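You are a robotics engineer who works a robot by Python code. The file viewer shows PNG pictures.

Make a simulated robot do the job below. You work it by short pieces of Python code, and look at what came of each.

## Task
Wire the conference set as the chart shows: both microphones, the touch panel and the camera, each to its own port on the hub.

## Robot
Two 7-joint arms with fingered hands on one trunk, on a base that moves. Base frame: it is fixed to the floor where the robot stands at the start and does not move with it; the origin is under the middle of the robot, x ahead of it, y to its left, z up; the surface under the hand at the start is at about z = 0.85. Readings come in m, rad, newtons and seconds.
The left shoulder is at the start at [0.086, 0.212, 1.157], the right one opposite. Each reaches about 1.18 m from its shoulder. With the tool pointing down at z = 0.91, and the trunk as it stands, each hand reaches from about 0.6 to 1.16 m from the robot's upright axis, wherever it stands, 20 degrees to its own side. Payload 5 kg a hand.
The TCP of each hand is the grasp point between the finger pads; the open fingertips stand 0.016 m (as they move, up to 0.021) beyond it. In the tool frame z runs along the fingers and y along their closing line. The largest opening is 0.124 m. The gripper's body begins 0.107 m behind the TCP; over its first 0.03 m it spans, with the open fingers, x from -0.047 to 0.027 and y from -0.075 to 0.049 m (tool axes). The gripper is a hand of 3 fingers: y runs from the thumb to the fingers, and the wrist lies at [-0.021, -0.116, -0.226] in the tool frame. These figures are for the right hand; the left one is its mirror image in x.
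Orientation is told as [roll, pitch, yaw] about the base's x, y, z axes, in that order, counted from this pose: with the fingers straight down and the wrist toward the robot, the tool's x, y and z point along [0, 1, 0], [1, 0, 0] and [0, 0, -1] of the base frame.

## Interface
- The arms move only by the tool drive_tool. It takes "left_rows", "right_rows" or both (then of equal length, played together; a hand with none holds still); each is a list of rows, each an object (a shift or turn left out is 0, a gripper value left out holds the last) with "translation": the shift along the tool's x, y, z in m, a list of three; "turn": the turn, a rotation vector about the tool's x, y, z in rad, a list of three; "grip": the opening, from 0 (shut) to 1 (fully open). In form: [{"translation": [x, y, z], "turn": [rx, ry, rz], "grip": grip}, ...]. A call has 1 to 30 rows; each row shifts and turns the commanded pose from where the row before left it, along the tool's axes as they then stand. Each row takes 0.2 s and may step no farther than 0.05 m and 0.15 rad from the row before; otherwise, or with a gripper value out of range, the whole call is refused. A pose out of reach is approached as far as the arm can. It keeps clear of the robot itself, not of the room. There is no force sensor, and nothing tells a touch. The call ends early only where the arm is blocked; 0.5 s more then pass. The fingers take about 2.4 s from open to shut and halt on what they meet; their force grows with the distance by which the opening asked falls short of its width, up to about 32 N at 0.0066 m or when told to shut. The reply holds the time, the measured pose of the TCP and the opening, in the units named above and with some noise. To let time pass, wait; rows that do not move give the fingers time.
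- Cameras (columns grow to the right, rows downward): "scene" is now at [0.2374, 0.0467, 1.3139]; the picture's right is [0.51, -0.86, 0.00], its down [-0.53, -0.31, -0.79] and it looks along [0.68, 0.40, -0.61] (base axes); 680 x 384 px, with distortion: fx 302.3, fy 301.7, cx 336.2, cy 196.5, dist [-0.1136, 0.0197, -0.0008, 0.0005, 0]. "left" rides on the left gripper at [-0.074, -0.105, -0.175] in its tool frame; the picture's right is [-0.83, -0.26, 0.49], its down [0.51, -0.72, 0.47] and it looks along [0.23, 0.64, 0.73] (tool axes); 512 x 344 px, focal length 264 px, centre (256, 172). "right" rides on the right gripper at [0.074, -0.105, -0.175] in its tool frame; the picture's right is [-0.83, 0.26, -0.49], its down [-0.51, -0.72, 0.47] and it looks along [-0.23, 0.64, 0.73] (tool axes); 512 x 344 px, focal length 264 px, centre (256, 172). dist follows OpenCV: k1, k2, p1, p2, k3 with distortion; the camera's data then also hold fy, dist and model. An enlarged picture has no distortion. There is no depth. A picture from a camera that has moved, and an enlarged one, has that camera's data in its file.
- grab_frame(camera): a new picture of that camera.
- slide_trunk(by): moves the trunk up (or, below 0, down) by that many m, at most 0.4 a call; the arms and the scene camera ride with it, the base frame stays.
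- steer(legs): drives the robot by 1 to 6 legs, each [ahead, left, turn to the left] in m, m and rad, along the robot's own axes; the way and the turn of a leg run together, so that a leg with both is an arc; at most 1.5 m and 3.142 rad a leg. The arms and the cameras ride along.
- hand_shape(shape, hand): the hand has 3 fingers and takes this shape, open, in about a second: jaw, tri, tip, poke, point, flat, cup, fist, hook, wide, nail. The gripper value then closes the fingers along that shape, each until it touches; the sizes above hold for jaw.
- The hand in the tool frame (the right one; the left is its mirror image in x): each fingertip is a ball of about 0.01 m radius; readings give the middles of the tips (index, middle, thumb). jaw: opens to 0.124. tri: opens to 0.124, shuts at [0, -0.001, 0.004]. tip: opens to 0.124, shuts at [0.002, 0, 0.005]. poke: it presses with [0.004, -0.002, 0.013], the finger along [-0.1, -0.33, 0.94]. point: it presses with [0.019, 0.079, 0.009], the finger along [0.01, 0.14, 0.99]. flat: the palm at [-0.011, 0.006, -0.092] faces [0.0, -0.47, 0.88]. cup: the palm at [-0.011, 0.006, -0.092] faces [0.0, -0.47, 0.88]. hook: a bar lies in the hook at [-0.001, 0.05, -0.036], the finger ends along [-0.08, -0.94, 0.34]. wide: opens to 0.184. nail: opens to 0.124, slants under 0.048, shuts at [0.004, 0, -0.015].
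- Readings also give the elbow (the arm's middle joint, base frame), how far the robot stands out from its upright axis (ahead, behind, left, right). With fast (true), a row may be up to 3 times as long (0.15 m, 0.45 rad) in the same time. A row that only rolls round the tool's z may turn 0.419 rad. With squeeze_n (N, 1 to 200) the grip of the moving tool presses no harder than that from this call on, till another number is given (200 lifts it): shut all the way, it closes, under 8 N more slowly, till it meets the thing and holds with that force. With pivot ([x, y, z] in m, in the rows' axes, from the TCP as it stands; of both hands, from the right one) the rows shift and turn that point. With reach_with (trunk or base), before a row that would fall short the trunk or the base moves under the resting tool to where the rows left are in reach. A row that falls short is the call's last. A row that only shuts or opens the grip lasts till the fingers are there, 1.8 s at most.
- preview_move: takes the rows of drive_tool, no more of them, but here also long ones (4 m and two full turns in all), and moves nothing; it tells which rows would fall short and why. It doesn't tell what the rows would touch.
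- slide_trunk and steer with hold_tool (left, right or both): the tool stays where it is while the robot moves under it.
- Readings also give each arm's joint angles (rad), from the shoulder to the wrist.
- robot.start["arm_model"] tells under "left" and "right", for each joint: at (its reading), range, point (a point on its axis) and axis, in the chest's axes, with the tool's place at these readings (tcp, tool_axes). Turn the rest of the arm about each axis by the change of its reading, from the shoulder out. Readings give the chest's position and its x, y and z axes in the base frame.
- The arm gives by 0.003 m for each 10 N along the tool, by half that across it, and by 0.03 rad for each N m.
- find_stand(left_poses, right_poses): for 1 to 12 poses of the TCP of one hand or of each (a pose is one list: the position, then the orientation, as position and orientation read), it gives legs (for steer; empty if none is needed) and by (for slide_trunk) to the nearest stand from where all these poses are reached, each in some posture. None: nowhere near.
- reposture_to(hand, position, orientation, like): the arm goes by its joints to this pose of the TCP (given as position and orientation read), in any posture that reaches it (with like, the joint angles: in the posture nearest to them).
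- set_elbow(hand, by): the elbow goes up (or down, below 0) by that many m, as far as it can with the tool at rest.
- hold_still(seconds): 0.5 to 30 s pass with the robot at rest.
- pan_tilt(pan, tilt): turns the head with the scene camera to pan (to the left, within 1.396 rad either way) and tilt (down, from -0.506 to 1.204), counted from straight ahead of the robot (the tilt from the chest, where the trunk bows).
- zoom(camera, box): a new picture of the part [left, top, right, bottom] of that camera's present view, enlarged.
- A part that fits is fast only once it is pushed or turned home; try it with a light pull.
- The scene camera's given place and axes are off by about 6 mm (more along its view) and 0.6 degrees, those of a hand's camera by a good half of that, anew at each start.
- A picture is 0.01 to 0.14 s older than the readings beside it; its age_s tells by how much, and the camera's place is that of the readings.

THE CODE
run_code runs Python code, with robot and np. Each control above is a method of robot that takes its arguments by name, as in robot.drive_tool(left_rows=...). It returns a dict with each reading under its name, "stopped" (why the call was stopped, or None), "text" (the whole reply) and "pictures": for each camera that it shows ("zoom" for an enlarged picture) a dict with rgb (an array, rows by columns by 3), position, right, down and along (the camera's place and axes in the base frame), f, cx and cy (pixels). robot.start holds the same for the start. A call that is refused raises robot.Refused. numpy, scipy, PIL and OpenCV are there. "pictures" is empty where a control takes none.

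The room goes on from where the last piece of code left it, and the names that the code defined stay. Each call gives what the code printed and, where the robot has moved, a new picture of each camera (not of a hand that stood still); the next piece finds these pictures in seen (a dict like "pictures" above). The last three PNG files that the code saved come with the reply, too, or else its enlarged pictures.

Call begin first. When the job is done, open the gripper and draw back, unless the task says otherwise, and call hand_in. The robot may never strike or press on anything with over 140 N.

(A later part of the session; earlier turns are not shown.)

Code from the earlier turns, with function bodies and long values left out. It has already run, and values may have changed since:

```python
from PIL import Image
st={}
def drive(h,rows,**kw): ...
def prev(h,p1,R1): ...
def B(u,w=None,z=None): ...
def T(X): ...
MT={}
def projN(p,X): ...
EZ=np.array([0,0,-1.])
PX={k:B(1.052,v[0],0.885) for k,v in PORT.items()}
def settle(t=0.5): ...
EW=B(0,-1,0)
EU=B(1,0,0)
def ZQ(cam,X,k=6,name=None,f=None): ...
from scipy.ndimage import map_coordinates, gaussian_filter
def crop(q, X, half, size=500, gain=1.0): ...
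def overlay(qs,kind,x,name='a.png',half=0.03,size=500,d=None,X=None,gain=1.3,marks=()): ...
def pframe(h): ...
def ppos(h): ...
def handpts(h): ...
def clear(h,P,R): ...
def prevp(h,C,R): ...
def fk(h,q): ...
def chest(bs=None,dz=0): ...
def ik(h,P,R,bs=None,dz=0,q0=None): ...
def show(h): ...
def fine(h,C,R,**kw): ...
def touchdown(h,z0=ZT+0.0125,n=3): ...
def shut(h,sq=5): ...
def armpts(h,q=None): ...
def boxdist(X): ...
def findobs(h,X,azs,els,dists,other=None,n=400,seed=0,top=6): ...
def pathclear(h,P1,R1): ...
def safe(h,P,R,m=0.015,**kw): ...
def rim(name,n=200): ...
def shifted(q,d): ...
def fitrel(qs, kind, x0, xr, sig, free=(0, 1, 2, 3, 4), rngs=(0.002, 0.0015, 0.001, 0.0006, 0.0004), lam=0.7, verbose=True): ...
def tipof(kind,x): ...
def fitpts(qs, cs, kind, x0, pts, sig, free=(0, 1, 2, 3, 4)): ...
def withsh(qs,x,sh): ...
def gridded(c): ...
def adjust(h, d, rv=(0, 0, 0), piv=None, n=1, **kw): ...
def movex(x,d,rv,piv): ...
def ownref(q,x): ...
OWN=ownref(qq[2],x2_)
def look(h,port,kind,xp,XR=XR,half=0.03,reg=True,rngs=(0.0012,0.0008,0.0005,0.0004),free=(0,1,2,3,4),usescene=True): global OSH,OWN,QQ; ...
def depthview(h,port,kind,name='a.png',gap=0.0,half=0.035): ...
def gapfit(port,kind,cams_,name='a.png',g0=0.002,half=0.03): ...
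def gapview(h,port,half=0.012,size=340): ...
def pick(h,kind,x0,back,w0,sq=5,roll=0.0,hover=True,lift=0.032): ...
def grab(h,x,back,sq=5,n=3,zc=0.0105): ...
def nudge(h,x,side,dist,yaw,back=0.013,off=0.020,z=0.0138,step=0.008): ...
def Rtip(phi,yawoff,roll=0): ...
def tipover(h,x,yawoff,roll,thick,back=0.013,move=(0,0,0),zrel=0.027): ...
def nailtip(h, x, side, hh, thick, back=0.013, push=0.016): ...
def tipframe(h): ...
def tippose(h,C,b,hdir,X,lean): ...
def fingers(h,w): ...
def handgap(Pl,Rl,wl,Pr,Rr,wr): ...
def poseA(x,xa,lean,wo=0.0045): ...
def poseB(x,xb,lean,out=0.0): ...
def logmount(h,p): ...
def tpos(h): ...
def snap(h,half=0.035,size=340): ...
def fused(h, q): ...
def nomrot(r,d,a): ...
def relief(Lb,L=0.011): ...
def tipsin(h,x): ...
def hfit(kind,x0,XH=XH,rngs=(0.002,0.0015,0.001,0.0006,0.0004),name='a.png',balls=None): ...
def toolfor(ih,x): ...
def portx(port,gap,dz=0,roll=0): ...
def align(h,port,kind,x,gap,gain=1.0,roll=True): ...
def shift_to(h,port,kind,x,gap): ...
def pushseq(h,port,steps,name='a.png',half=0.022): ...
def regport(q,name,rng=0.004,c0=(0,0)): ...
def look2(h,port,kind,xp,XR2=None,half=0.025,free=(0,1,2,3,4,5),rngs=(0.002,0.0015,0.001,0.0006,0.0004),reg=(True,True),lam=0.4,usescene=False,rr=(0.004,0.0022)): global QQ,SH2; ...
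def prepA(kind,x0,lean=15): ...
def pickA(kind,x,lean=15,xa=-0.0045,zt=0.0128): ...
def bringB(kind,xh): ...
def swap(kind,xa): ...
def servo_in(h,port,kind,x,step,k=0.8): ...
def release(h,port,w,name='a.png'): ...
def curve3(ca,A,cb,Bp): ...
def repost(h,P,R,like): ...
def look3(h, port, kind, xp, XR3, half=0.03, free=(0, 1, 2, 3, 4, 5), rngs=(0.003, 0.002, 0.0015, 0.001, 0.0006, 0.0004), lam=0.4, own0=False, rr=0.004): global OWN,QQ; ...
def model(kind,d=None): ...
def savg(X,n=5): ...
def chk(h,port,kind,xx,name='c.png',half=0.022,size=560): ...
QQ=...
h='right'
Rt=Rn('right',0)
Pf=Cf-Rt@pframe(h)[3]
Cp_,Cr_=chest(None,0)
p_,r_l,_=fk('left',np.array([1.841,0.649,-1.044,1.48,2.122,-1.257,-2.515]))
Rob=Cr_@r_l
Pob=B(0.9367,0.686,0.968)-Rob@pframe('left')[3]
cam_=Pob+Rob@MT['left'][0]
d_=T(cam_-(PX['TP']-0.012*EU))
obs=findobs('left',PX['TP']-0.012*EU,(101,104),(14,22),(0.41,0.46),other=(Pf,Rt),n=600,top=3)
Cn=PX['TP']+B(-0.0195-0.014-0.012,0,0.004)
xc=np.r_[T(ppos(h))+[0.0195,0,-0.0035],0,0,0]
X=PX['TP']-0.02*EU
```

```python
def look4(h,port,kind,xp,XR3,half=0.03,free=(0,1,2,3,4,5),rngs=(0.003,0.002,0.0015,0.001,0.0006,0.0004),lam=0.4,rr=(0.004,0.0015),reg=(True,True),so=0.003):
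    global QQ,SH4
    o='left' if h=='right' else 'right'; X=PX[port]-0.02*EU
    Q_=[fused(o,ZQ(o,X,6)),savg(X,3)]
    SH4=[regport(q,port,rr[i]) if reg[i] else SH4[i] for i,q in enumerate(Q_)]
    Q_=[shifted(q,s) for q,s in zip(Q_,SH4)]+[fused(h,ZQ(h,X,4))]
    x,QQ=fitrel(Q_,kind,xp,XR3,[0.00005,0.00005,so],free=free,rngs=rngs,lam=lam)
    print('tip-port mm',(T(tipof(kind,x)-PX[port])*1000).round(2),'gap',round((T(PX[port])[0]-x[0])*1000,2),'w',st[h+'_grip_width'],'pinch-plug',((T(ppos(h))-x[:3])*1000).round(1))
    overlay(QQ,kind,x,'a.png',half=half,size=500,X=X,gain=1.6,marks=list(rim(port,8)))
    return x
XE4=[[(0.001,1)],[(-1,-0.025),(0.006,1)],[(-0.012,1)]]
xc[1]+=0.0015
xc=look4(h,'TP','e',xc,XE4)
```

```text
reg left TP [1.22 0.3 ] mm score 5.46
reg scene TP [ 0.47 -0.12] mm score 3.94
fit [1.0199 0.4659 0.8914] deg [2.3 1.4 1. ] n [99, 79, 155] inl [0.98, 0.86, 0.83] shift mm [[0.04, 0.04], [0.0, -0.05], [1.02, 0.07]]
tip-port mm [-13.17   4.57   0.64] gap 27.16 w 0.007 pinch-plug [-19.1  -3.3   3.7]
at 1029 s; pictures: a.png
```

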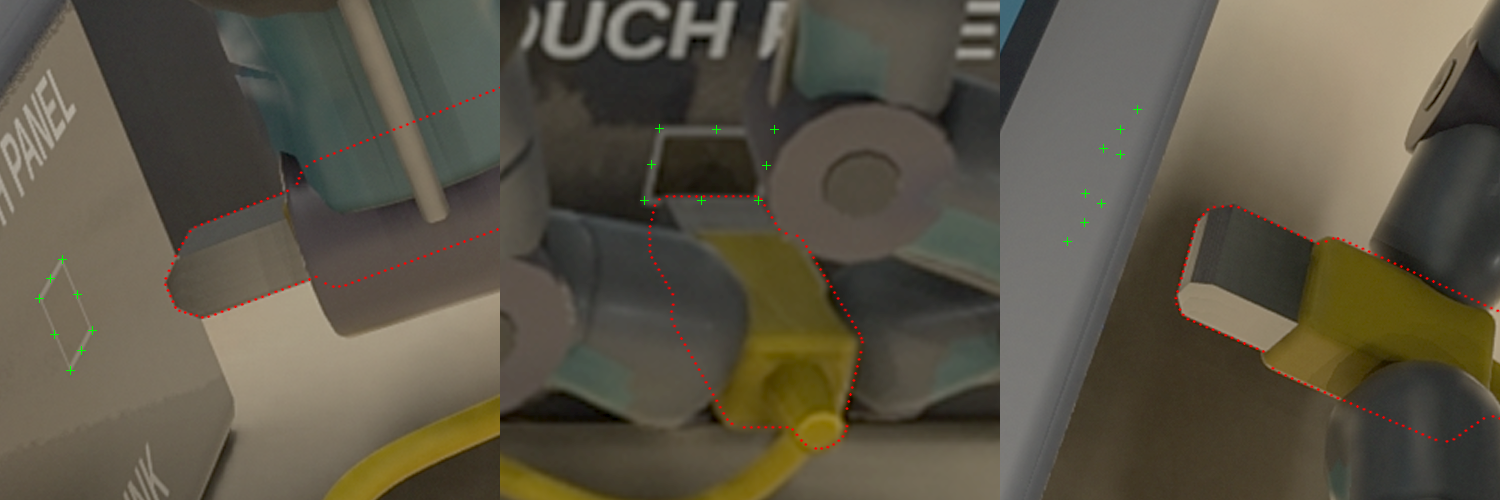

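```python
xc=align(h,'TP','e',xc,0.004)
xc=look4(h,'TP','e',xc,XE4)
```

```text
reg left TP [0.49 1.23] mm score 2.19
reg scene TP [0.56 0.17] mm score 2.19
fit [1.0291 0.463  0.8921] deg [-0.  -1.7  1.3] n [83, 59, 138] inl [0.99, 0.75, 0.88] shift mm [[0.02, 0.02], [0.0, -0.03], [2.38, 1.3]]
tip-port mm [-3.94  1.11  2.11] gap 17.93 w 0.007 pinch-plug [-18.2  -2.7   2.2]
at 1031 s; pictures: scene, right, a.png
```

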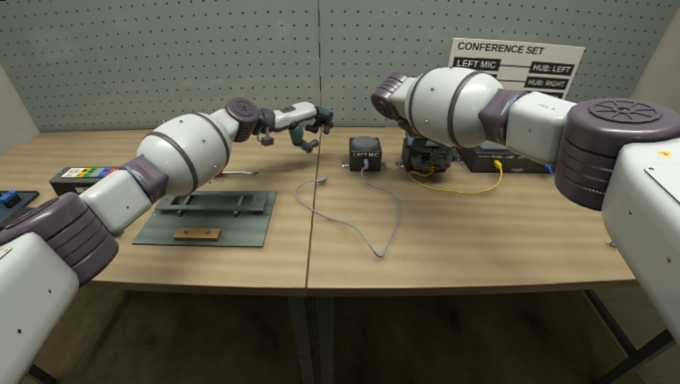

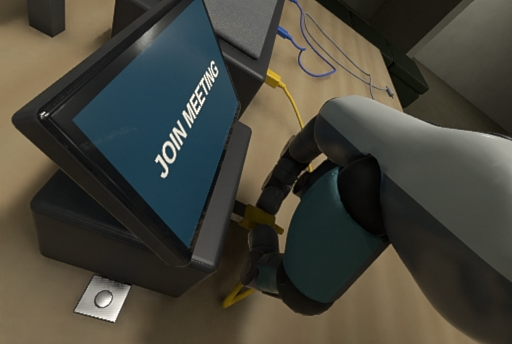

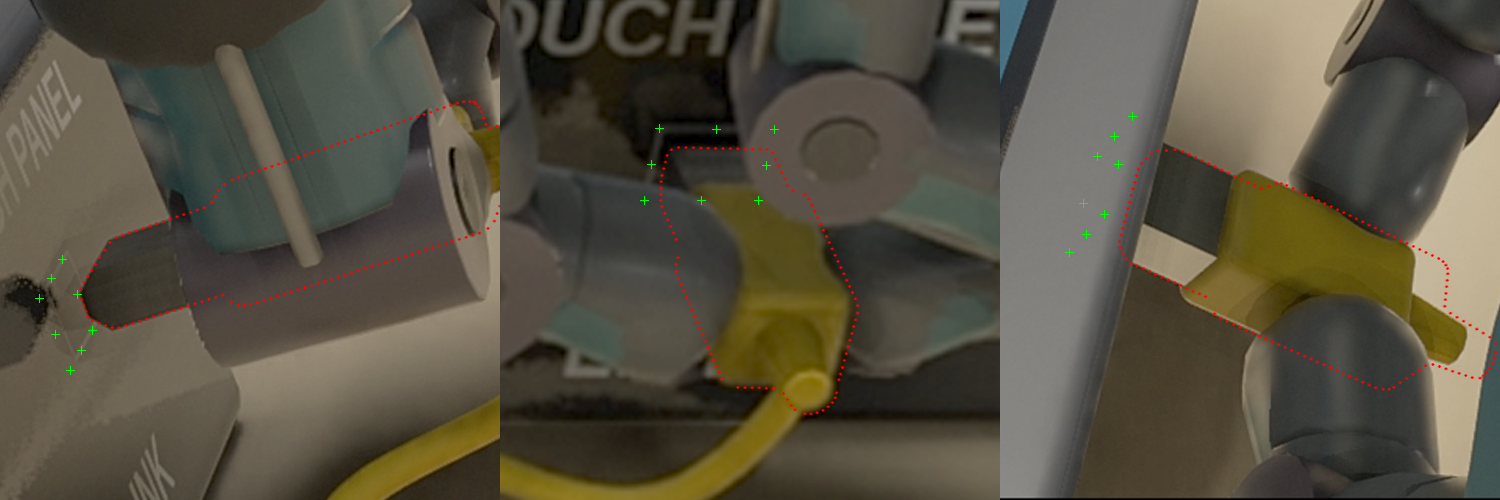

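```python
adjust(h,[-0.009,0,0],n=3); settle(); xc[0]-=0.009
```

```text
at 1032 s; pictures: scene, right
```

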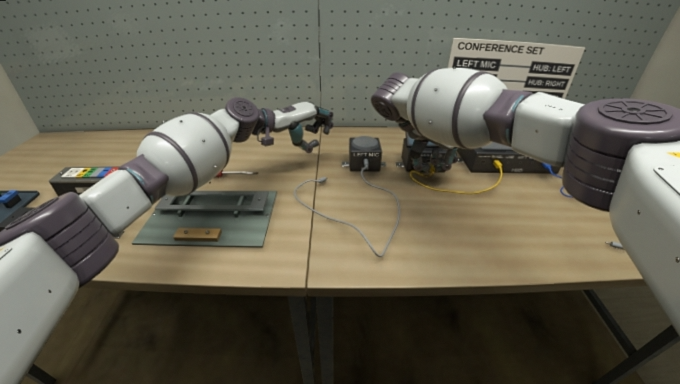

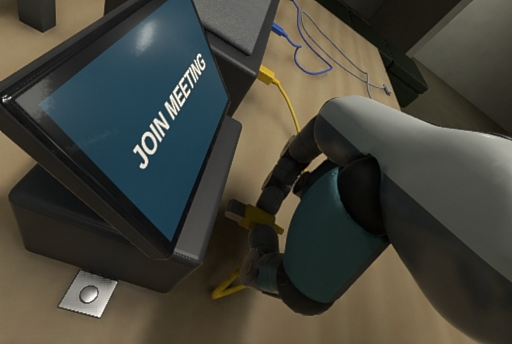

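```python
REF={}
def hp(q):
    g=q['rgb'].astype(float).mean(2); return np.clip(gaussian_filter(g,0.8)-gaussian_filter(g,3),-4,8)
def mkref(q,port,wr=(-0.035,0.035),zr=(0.008,0.024)):
    W_,Z_=np.meshgrid(np.arange(wr[0],wr[1],0.0004),np.arange(zr[0],zr[1],0.0003)); P_=PX[port]+W_.reshape(-1,1)*EW+Z_.reshape(-1,1)*EZ
    uv=projN(q,P_)-0.5; v=map_coordinates(hp(q),[uv[:,1],uv[:,0]],order=1); m=np.abs(v)>1.5
    REF[(q['cam'],port)]=(P_[m],v[m])
def regref(q,port,rng=0.004):
    P_,v0=REF[(q['cam'],port)]; g=hp(q); uv=projN(q,P_)-0.5; sc=q['f']/((PX[port]-q['position'])@q['along']); best=np.zeros(2)
    for st_,r in((1,rng*sc),(0.2,1.2)):
        s=np.arange(-r,r+1e-6,st_); D=np.stack(np.meshgrid(s+best[0],s+best[1]),-1).reshape(-1,2)
        V=map_coordinates(g,[uv[None,:,1]+D[:,1:],uv[None,:,0]+D[:,:1]],order=1); v=(V@v0)/np.linalg.norm(V,axis=1)/np.linalg.norm(v0); best=D[np.argmax(v)]
    print('ref',q['cam'],(best/sc*1000).round(2),'ncc',v.max().round(2)); return best
def look4(h,port,kind,xp,XR3,half=0.03,free=(0,1,2,3,4,5),rngs=(0.003,0.002,0.0015,0.001,0.0006,0.0004),lam=0.4,rr=(0.004,0.0015),new=False,so=0.003):
    global QQ,OWN
    o='left' if h=='right' else 'right'; X=PX[port]-0.02*EU
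    Q_=[fused(o,ZQ(o,X,6)),savg(X,3)]
    Q_=[shifted(q,(regport if new else regref)(q,port,rr[i])) for i,q in enumerate(Q_)]
    qh=fused(h,ZQ(h,X,4))
    if new:
        for q in Q_: mkref(q,port)
    else: qh=shifted(qh,OWN*qh['f']+[qh['cx'],qh['cy']]-projN(qh,B(xp[:3])))
    x,QQ=fitrel(Q_+[qh],kind,xp,XR3,[0.00005,0.00005,so],free=free,rngs=rngs,lam=lam)
    OWN=ownref(QQ[2],x)
    print('tip-port mm',(T(tipof(kind,x)-PX[port])*1000).round(2),'gap',round((T(PX[port])[0]-x[0])*1000,2),'w',st[h+'_grip_width'],'pinch-plug',((T(ppos(h))-x[:3])*1000).round(1))
    overlay(QQ,kind,x,'a.png',half=half,size=500,X=X,gain=1.6,marks=list(rim(port,8)))
    return x
xc=np.r_[T(ppos(h))+[0.019,0.003,-0.0035],0,0,0]
xc=look4(h,'TP','e',xc,XE4,new=True)
```

```text
reg left TP [ 2.12 -0.01] mm score 5.75
reg scene TP [0.86 0.27] mm score 3.17
fit [1.0213 0.4638 0.8922] deg [-1.3 -0.5 -0.1] n [89, 59, 147] inl [0.99, 0.63, 0.94] shift mm [[0.01, 0.01], [-0.0, -0.02], [0.17, -0.73]]
tip-port mm [-11.79   1.6    1.89] gap 25.78 w 0.007 pinch-plug [-18.4  -3.2   2.9]
at 1032 s; pictures: a.png
```

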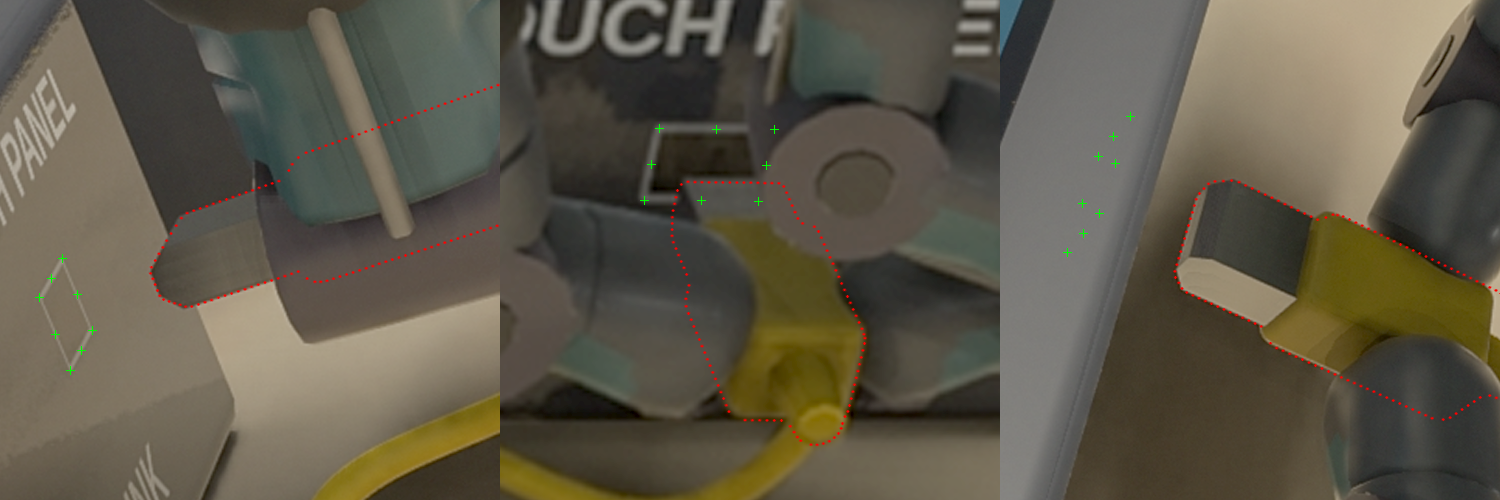

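```python
d_=T(PX['TP']-tipof('e',xc))-[0.003,0,0]; adjust(h,d_,n=4); settle(); xc[:3]+=d_
xc=look4(h,'TP','e',xc,[[(0.001,1)],[(-1,-0.025),(0.006,1)],[(-0.012,0.009)]])
```

```text
ref left [0.72 0.67] ncc 0.58
ref scene [ 0.96 -0.91] ncc 0.95
fit [1.0279 0.464  0.8893] deg [ 2.5 -2.1  2.1] n [87, 84, 76] inl [1.0, 0.54, 0.8] shift mm [[-0.02, -0.02], [-0.01, 0.02], [-0.98, -2.98]]
tip-port mm [-5.18  2.73 -0.58] gap 19.16 w 0.007 pinch-plug [-17.5  -6.5   2.6]
at 1034 s; pictures: scene, right, a.png
```

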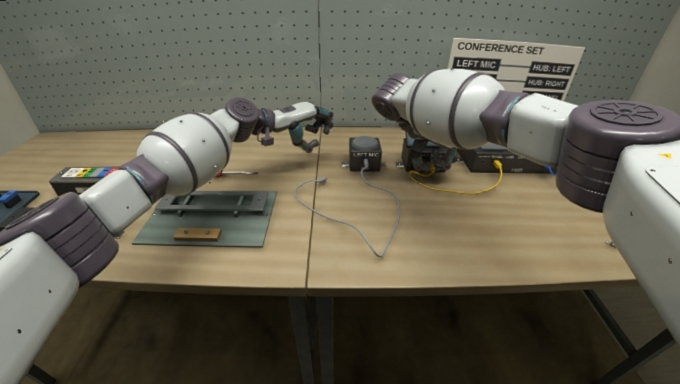

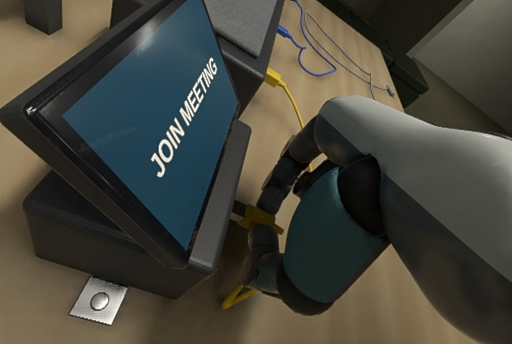

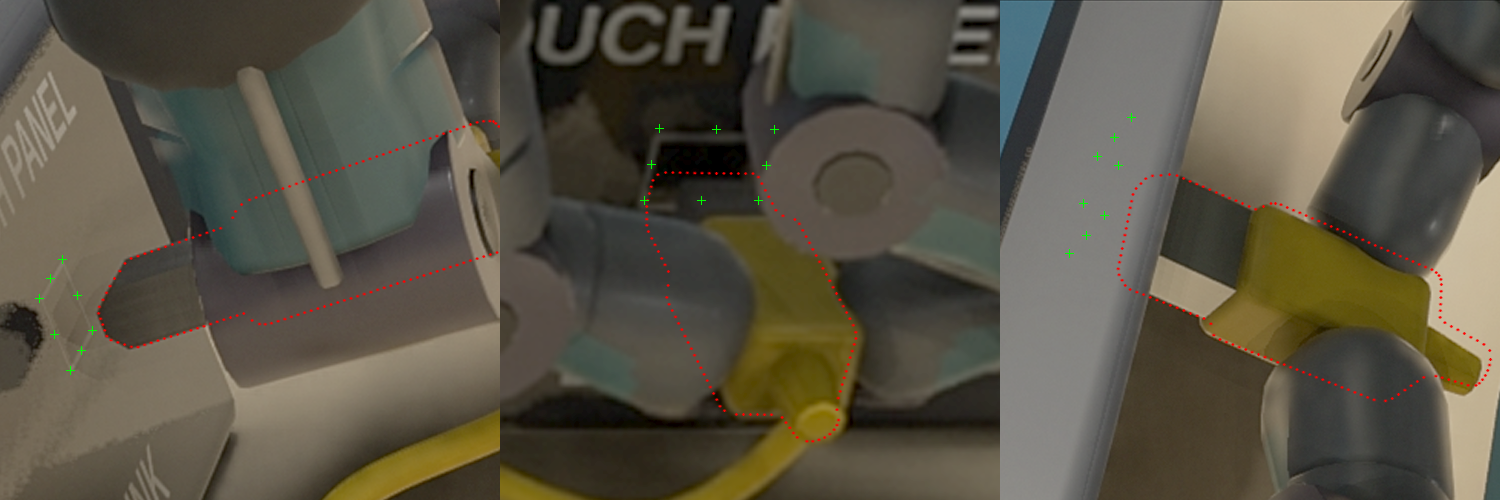

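```python
def pavg(h,n=6):
    a=[]
    for i in range(n):
        drive(h,[{}]); a.append(T(ppos(h)))
    return np.mean(a,0),np.std(a,0)
def look5(h,port,kind,xp,xr=[(0.001,1)],half=0.02,size=700,free=(0,2),gain=2.2,back=0.012):
    o='left' if h=='right' else 'right'; X=PX[port]-back*EU
    qo=fused(o,ZQ(o,X,6)); qo=shifted(qo,regref(qo,port)); q=savg(X,4); q=shifted(q,regport(q,port,0.0015))
    x,Q_=fitrel([qo],kind,xp,[xr],[0.00001],free=free,rngs=(0.003,0.002,0.001,0.0006,0.0004),lam=0.4)
    print('tip-port mm',(T(tipof(kind,x)-PX[port])*1000).round(2))
    overlay([qo,q],kind,x,'a.png',half=half,size=size,X=X,gain=gain,marks=list(rim(port,8))); return x
pm,ps=pavg(h); print(pm,ps)
xc=look5(h,'TP','e',np.r_[pm+[0.0185,0.0032,-0.003],0,-0.01,0.01])
```

```text
[1.0104 0.4576 0.892 ] [0. 0. 0.]
ref left [ 1.6  -0.35] ncc 0.56
reg scene TP [ 0.96 -0.03] mm score 2.49
fit [1.0289 0.4608 0.8886] deg [ 0.  -0.6  0.6] n [86] inl [1.0] shift mm [[0.0, -0.0]]
tip-port mm [-4.16 -1.14 -1.64]
at 1036 s; pictures: scene, a.png
```

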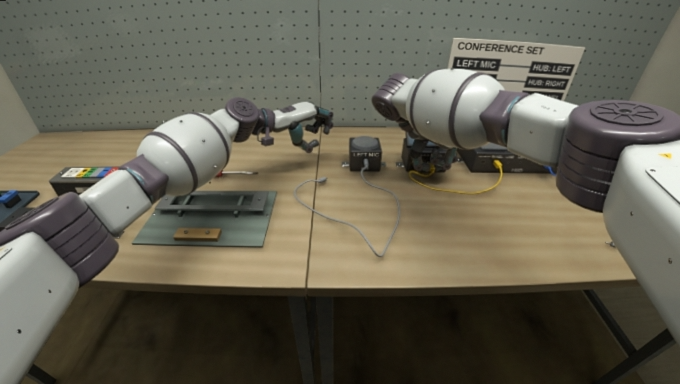

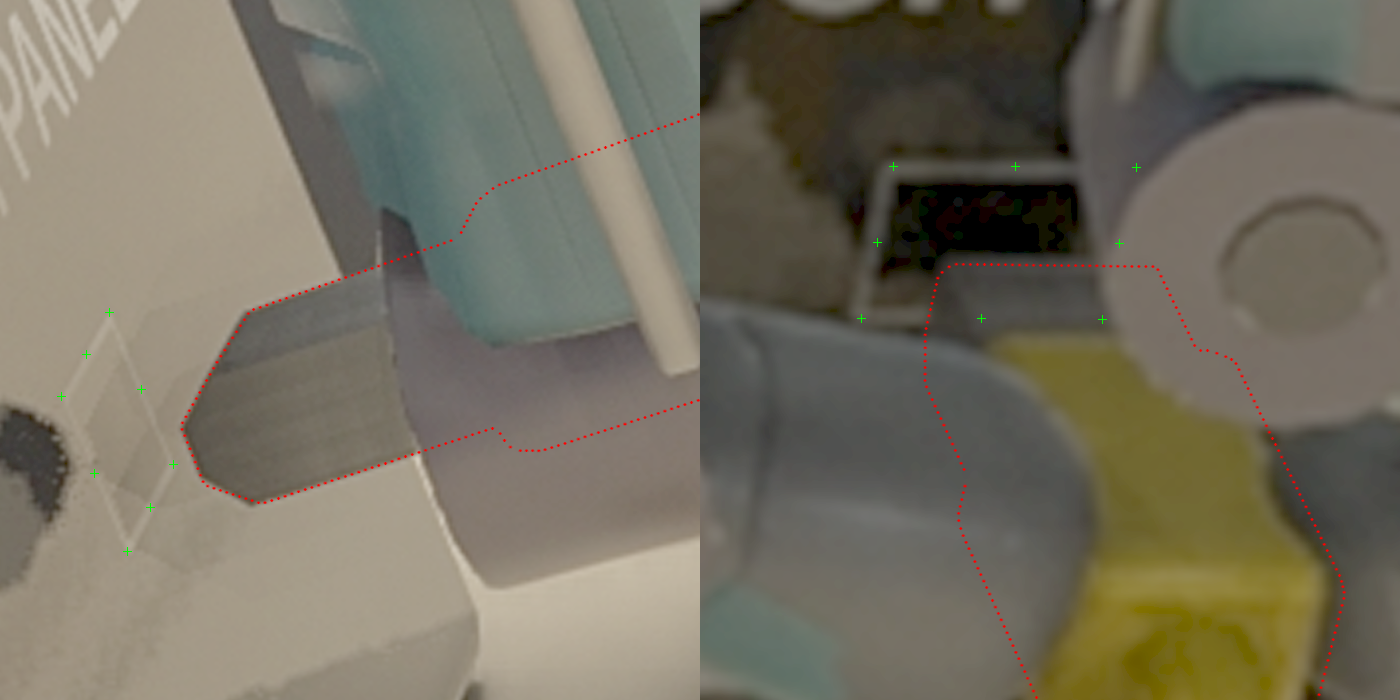

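```python
d_=np.array([0.0015,0.0007,0.0015]); p0_=T(ppos(h)); adjust(h,d_,n=3); settle(); print((T(ppos(h))-p0_)*1000)
xc[1]+=0.0004; xc[:3]+=d_
xc=look5(h,'TP','e',xc)
```

```text
[2.0312 2.0795 2.8   ]
ref left [1.98 0.31] ncc 0.56
reg scene TP [ 0.76 -0.03] mm score 2.55
fit [1.0307 0.4619 0.8923] deg [ 0.  -0.6  0.6] n [83] inl [0.99] shift mm [[0.0, -0.0]]
tip-port mm [-2.33 -0.04  1.98]
at 1037 s; pictures: scene, a.png
```

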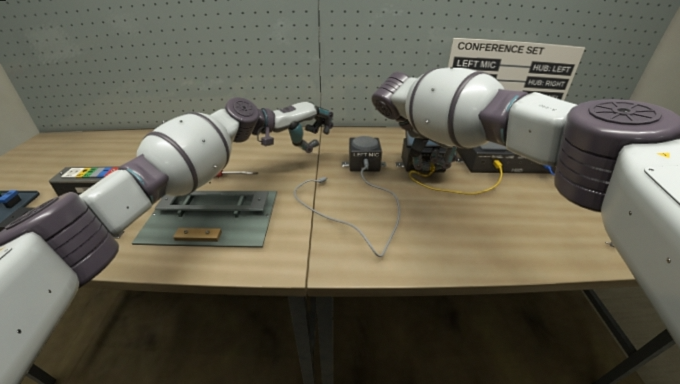

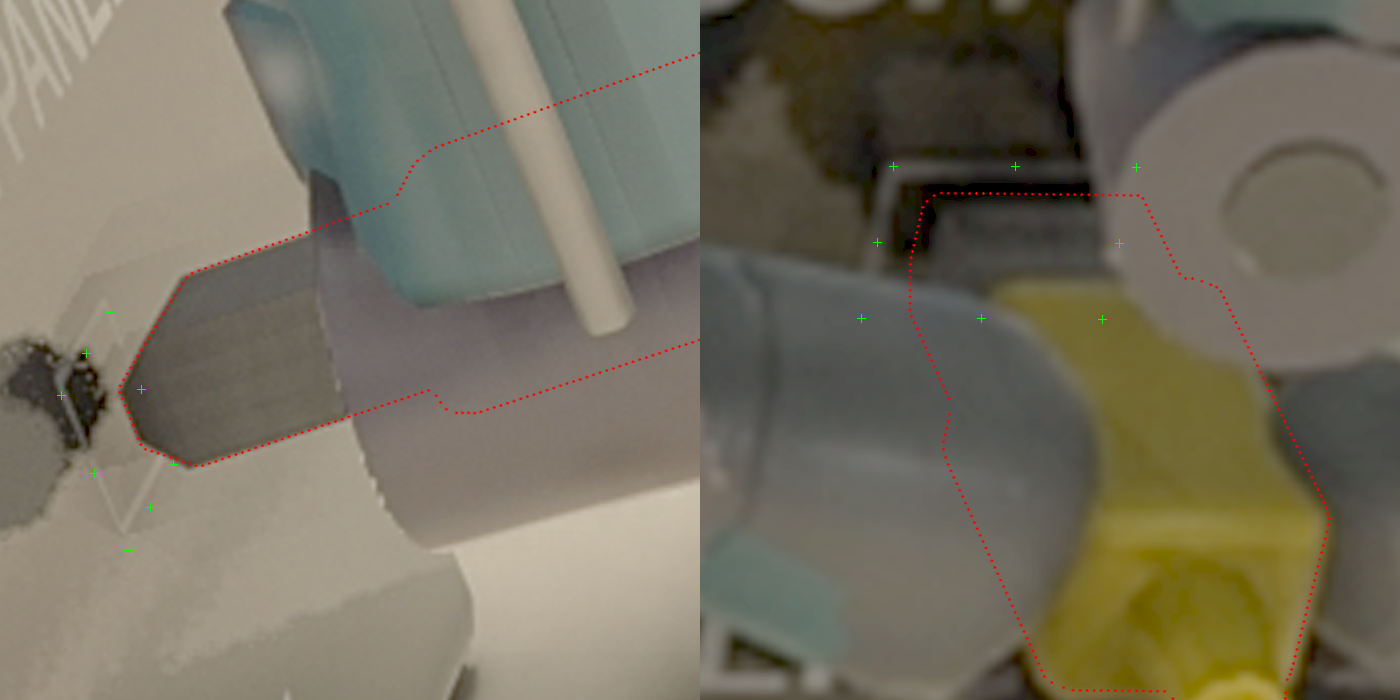

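```python
drive(h,[{'grip':0.0}],squeeze_n=15)
adjust(h,[0.001,0.0002,-0.0007],n=2); settle()
pushseq(h,'TP',[0,0.002,0.002,0.003])
X=PX['TP']-0.012*EU
Image.fromarray(crop(savg(X),X,0.025,600,2.2)['rgb']).save('b.png')
```

```text
0 [1.0124 0.4596 0.8947] 0.0066 [0.0058, 0.0119, -0.0131] [0.0038, -0.0174, -0.0159]
0.002 [1.0153 0.4594 0.8939] 0.0069 [0.0058, 0.0119, -0.0131] [0.0038, -0.0174, -0.0159]
0.002 [1.0162 0.4584 0.8936] 0.0063 [0.0058, 0.0119, -0.0131] [0.0028, -0.0166, -0.0155]
0.003 [1.0171 0.4584 0.8939] 0.0063 [0.0058, 0.0119, -0.0131] [0.0021, -0.0168, -0.0171]
at 1044 s; pictures: scene, right, a.png, b.png
```

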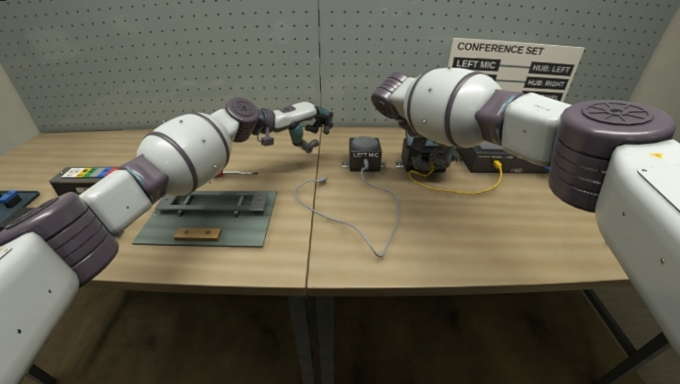

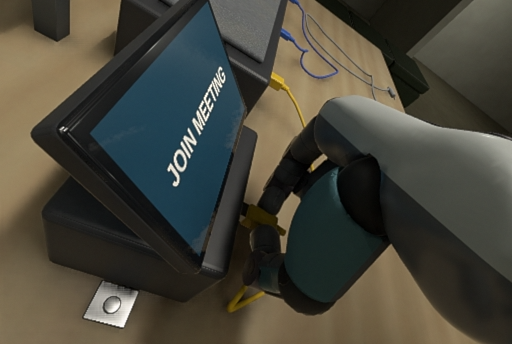

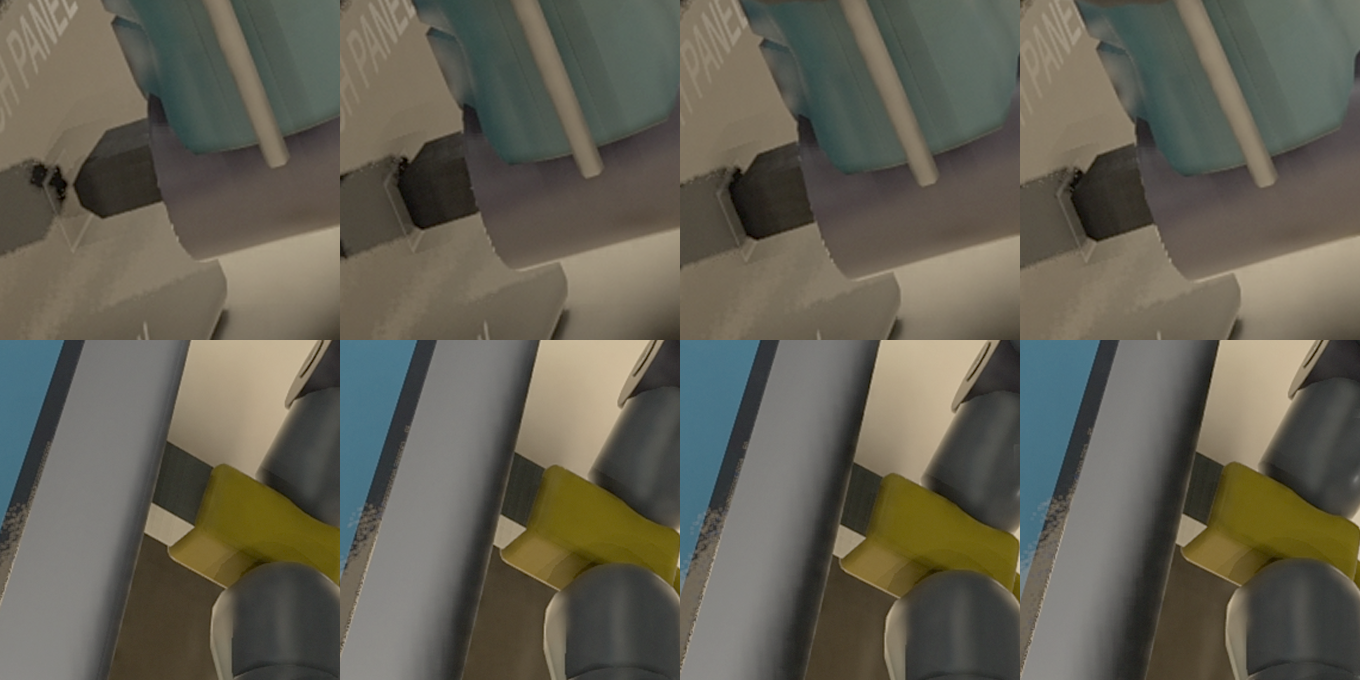

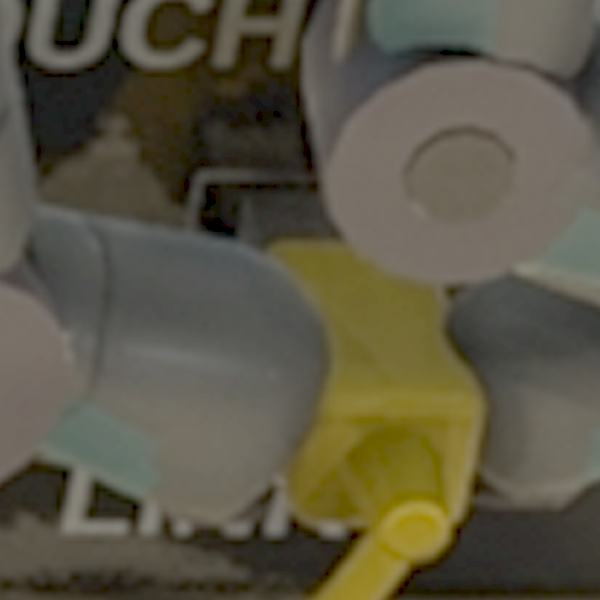

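```python
adjust(h,[-0.0055,0,0],n=3); settle(); print(T(ppos(h)))
adjust(h,[0,0.0017,0],n=2); settle(); print(T(ppos(h)))
xc=np.r_[T(ppos(h))+[0.018,0.0022,-0.003],0,-0.01,0.01]
xc=look5(h,'TP','e',xc)
```

```text
[1.0154 0.4582 0.8944]
[1.0154 0.4604 0.8942]
ref left [ 1.28 -1.96] ncc 0.56
reg scene TP [ 1.06 -1.79] mm score 2.0
fit [1.0326 0.4626 0.8901] deg [ 0.  -0.6  0.6] n [87] inl [1.0] shift mm [[0.0, 0.0]]
tip-port mm [-0.45  0.71 -0.18]
at 1046 s; pictures: scene, a.png
```

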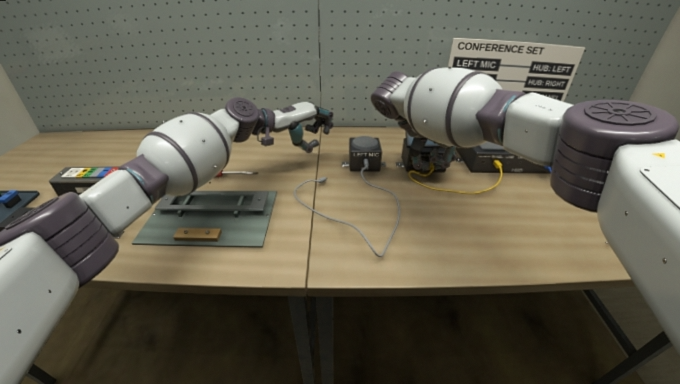

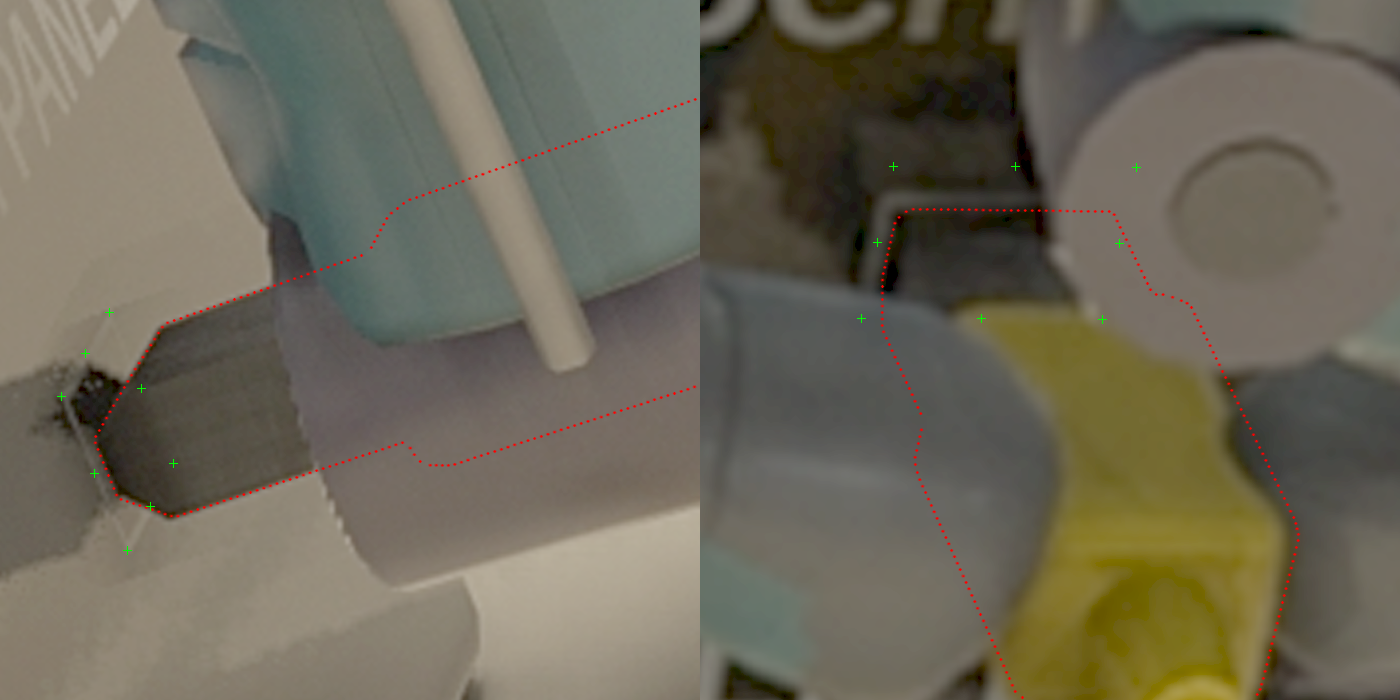

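```python
pushseq(h,'TP',[0,0.002,0.002,0.002])
X=PX['TP']-0.012*EU
Image.fromarray(crop(savg(X),X,0.025,600,2.2)['rgb']).save('b.png')
```

```text
0 [1.0154 0.4604 0.8942] 0.0064 [0.0058, 0.0119, -0.0131] [0.0021, -0.0168, -0.0171]
0.002 [1.0171 0.461  0.8937] 0.0065 [0.0058, 0.0119, -0.0131] [0.0026, -0.0169, -0.0162]
0.002 [1.0195 0.4616 0.8937] 0.0064 [0.0058, 0.0119, -0.0131] [0.0026, -0.0169, -0.0162]
0.002 [1.0194 0.4617 0.8952] 0.006 [0.0058, 0.0119, -0.0131] [0.0026, -0.0169, -0.0162]
at 1051 s; pictures: scene, right, a.png, b.png
```

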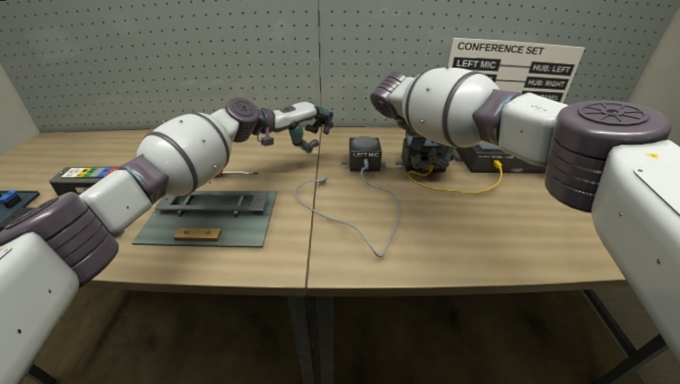

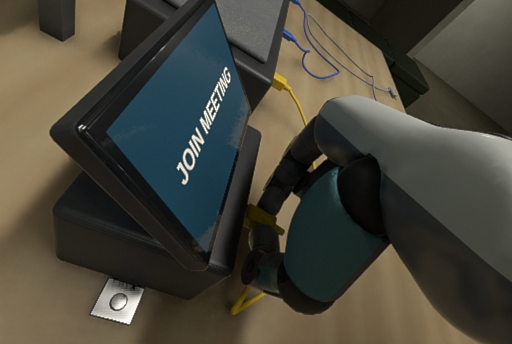

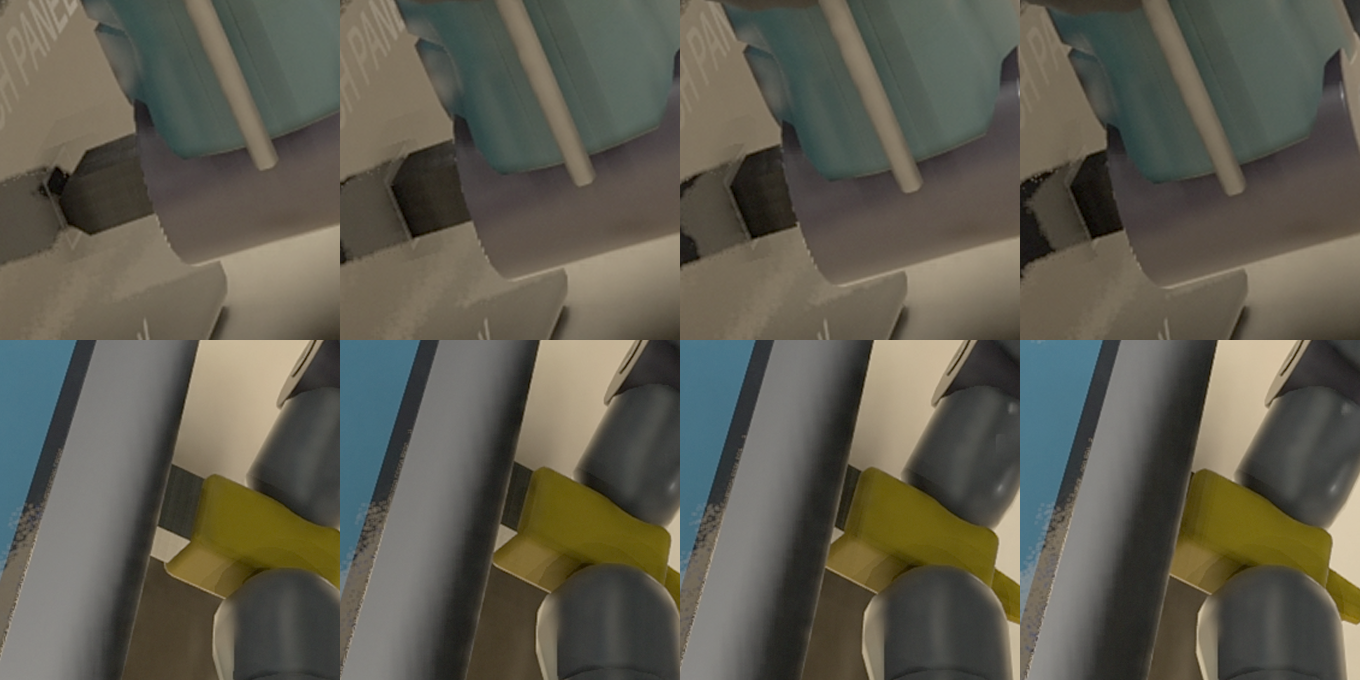

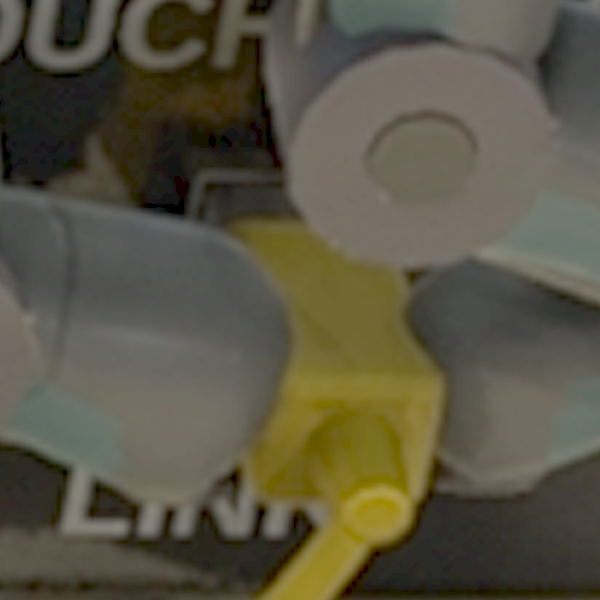

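```python
drive(h,[{'grip':0.0}],squeeze_n=20)
adjust(h,[0.001,-0.001,-0.0007],n=2)
pushseq(h,'TP',[0,0.003,0.003,0.002])
Image.fromarray(np.hstack([crop(savg(X),X,0.025,600,2.2)['rgb'],crop(ZQ('left',X+B(0,0,0.06),2),X+B(0,0,0.06),0.1,600,1.8)['rgb']])).save('b.png')
```

```text
0 [1.0211 0.4594 0.8936] 0.0054 [0.0076, 0.0118, -0.0147] [0.0031, -0.0163, -0.0165]
0.003 [1.0231 0.4593 0.8929] 0.0054 [0.0076, 0.0118, -0.0147] [0.0031, -0.0163, -0.0165]
0.003 [1.0247 0.4592 0.894 ] 0.0054 [0.0076, 0.0118, -0.0147] [0.0031, -0.0163, -0.0165]
0.002 [1.0276 0.4607 0.8928] 0.0058 [0.0076, 0.0118, -0.0147] [0.004, -0.0163, -0.0166]
at 1057 s; pictures: scene, right, a.png, b.png
```

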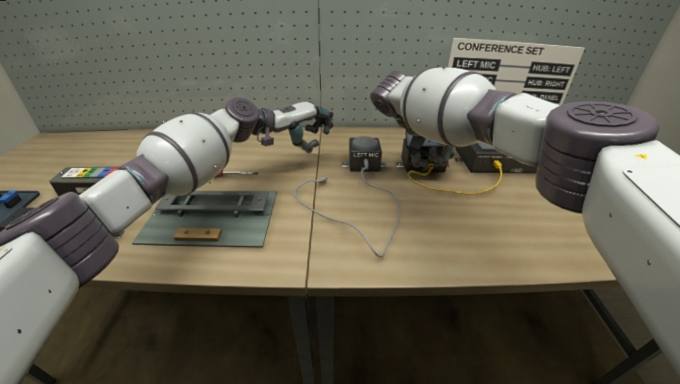

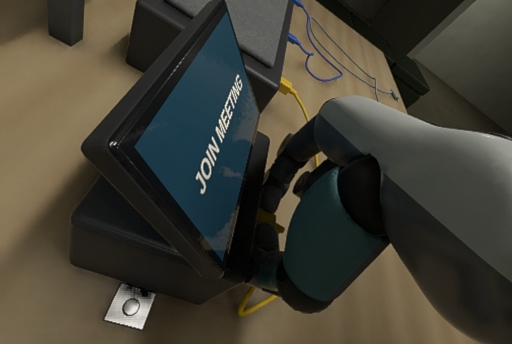

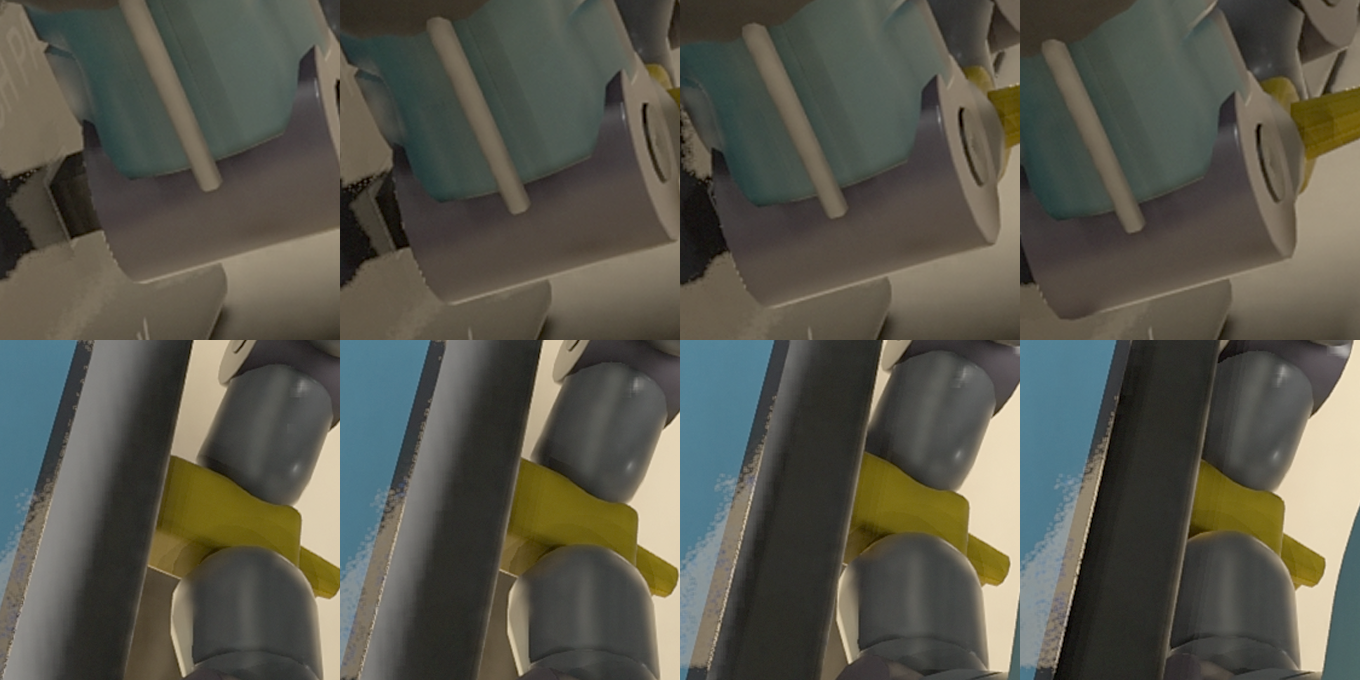

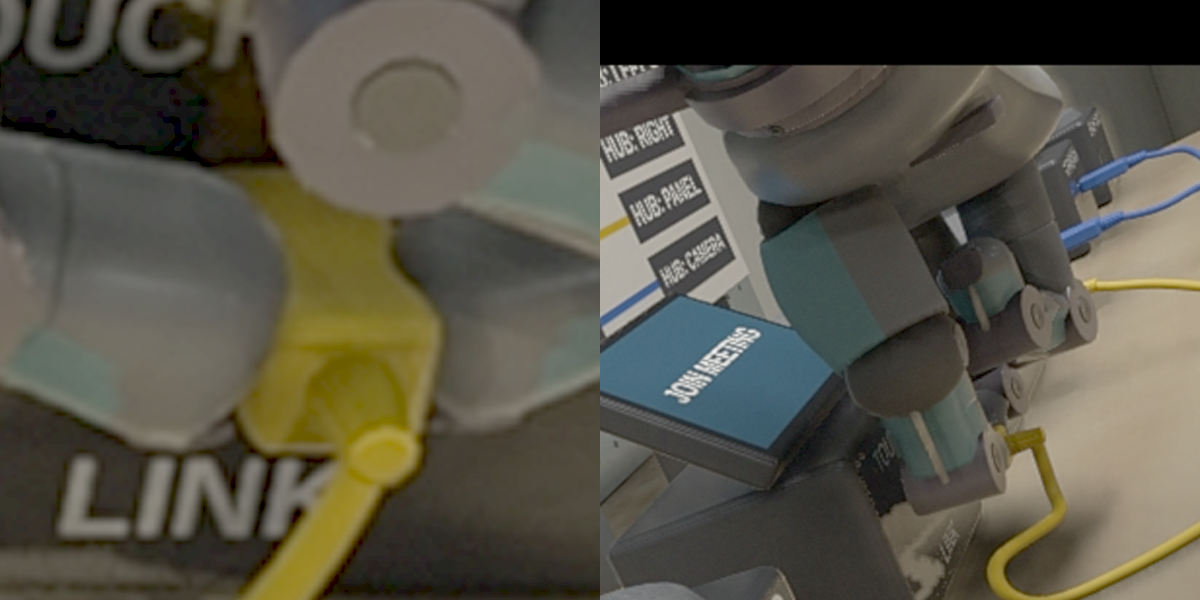

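```python
pushseq(h,'TP',[0.002,0.002,0.002,-0.003,-0.002],name='b.png')
release(h,'TP',0.025)
```

```text
0.002 [1.0281 0.4608 0.8932] 0.0058 [0.0076, 0.0118, -0.0147] [0.0042, -0.0159, -0.0165]
0.002 [1.0313 0.4603 0.8929] 0.0059 [0.0076, 0.0118, -0.0147] [0.0009, -0.0165, -0.0172]
0.002 [1.0318 0.4606 0.8932] 0.0058 [0.0076, 0.0118, -0.0147] [0.0009, -0.0165, -0.0172]
-0.003 [1.0303 0.4606 0.8934] 0.0058 [0.0076, 0.0118, -0.0147] [0.0009, -0.0165, -0.0172]
-0.002 [1.03   0.4627 0.8938] 0.0058 [0.0076, 0.0118, -0.0147] [0.0016, -0.0159, -0.0172]
at 1067 s; pictures: scene, right, b.png, a.png
```

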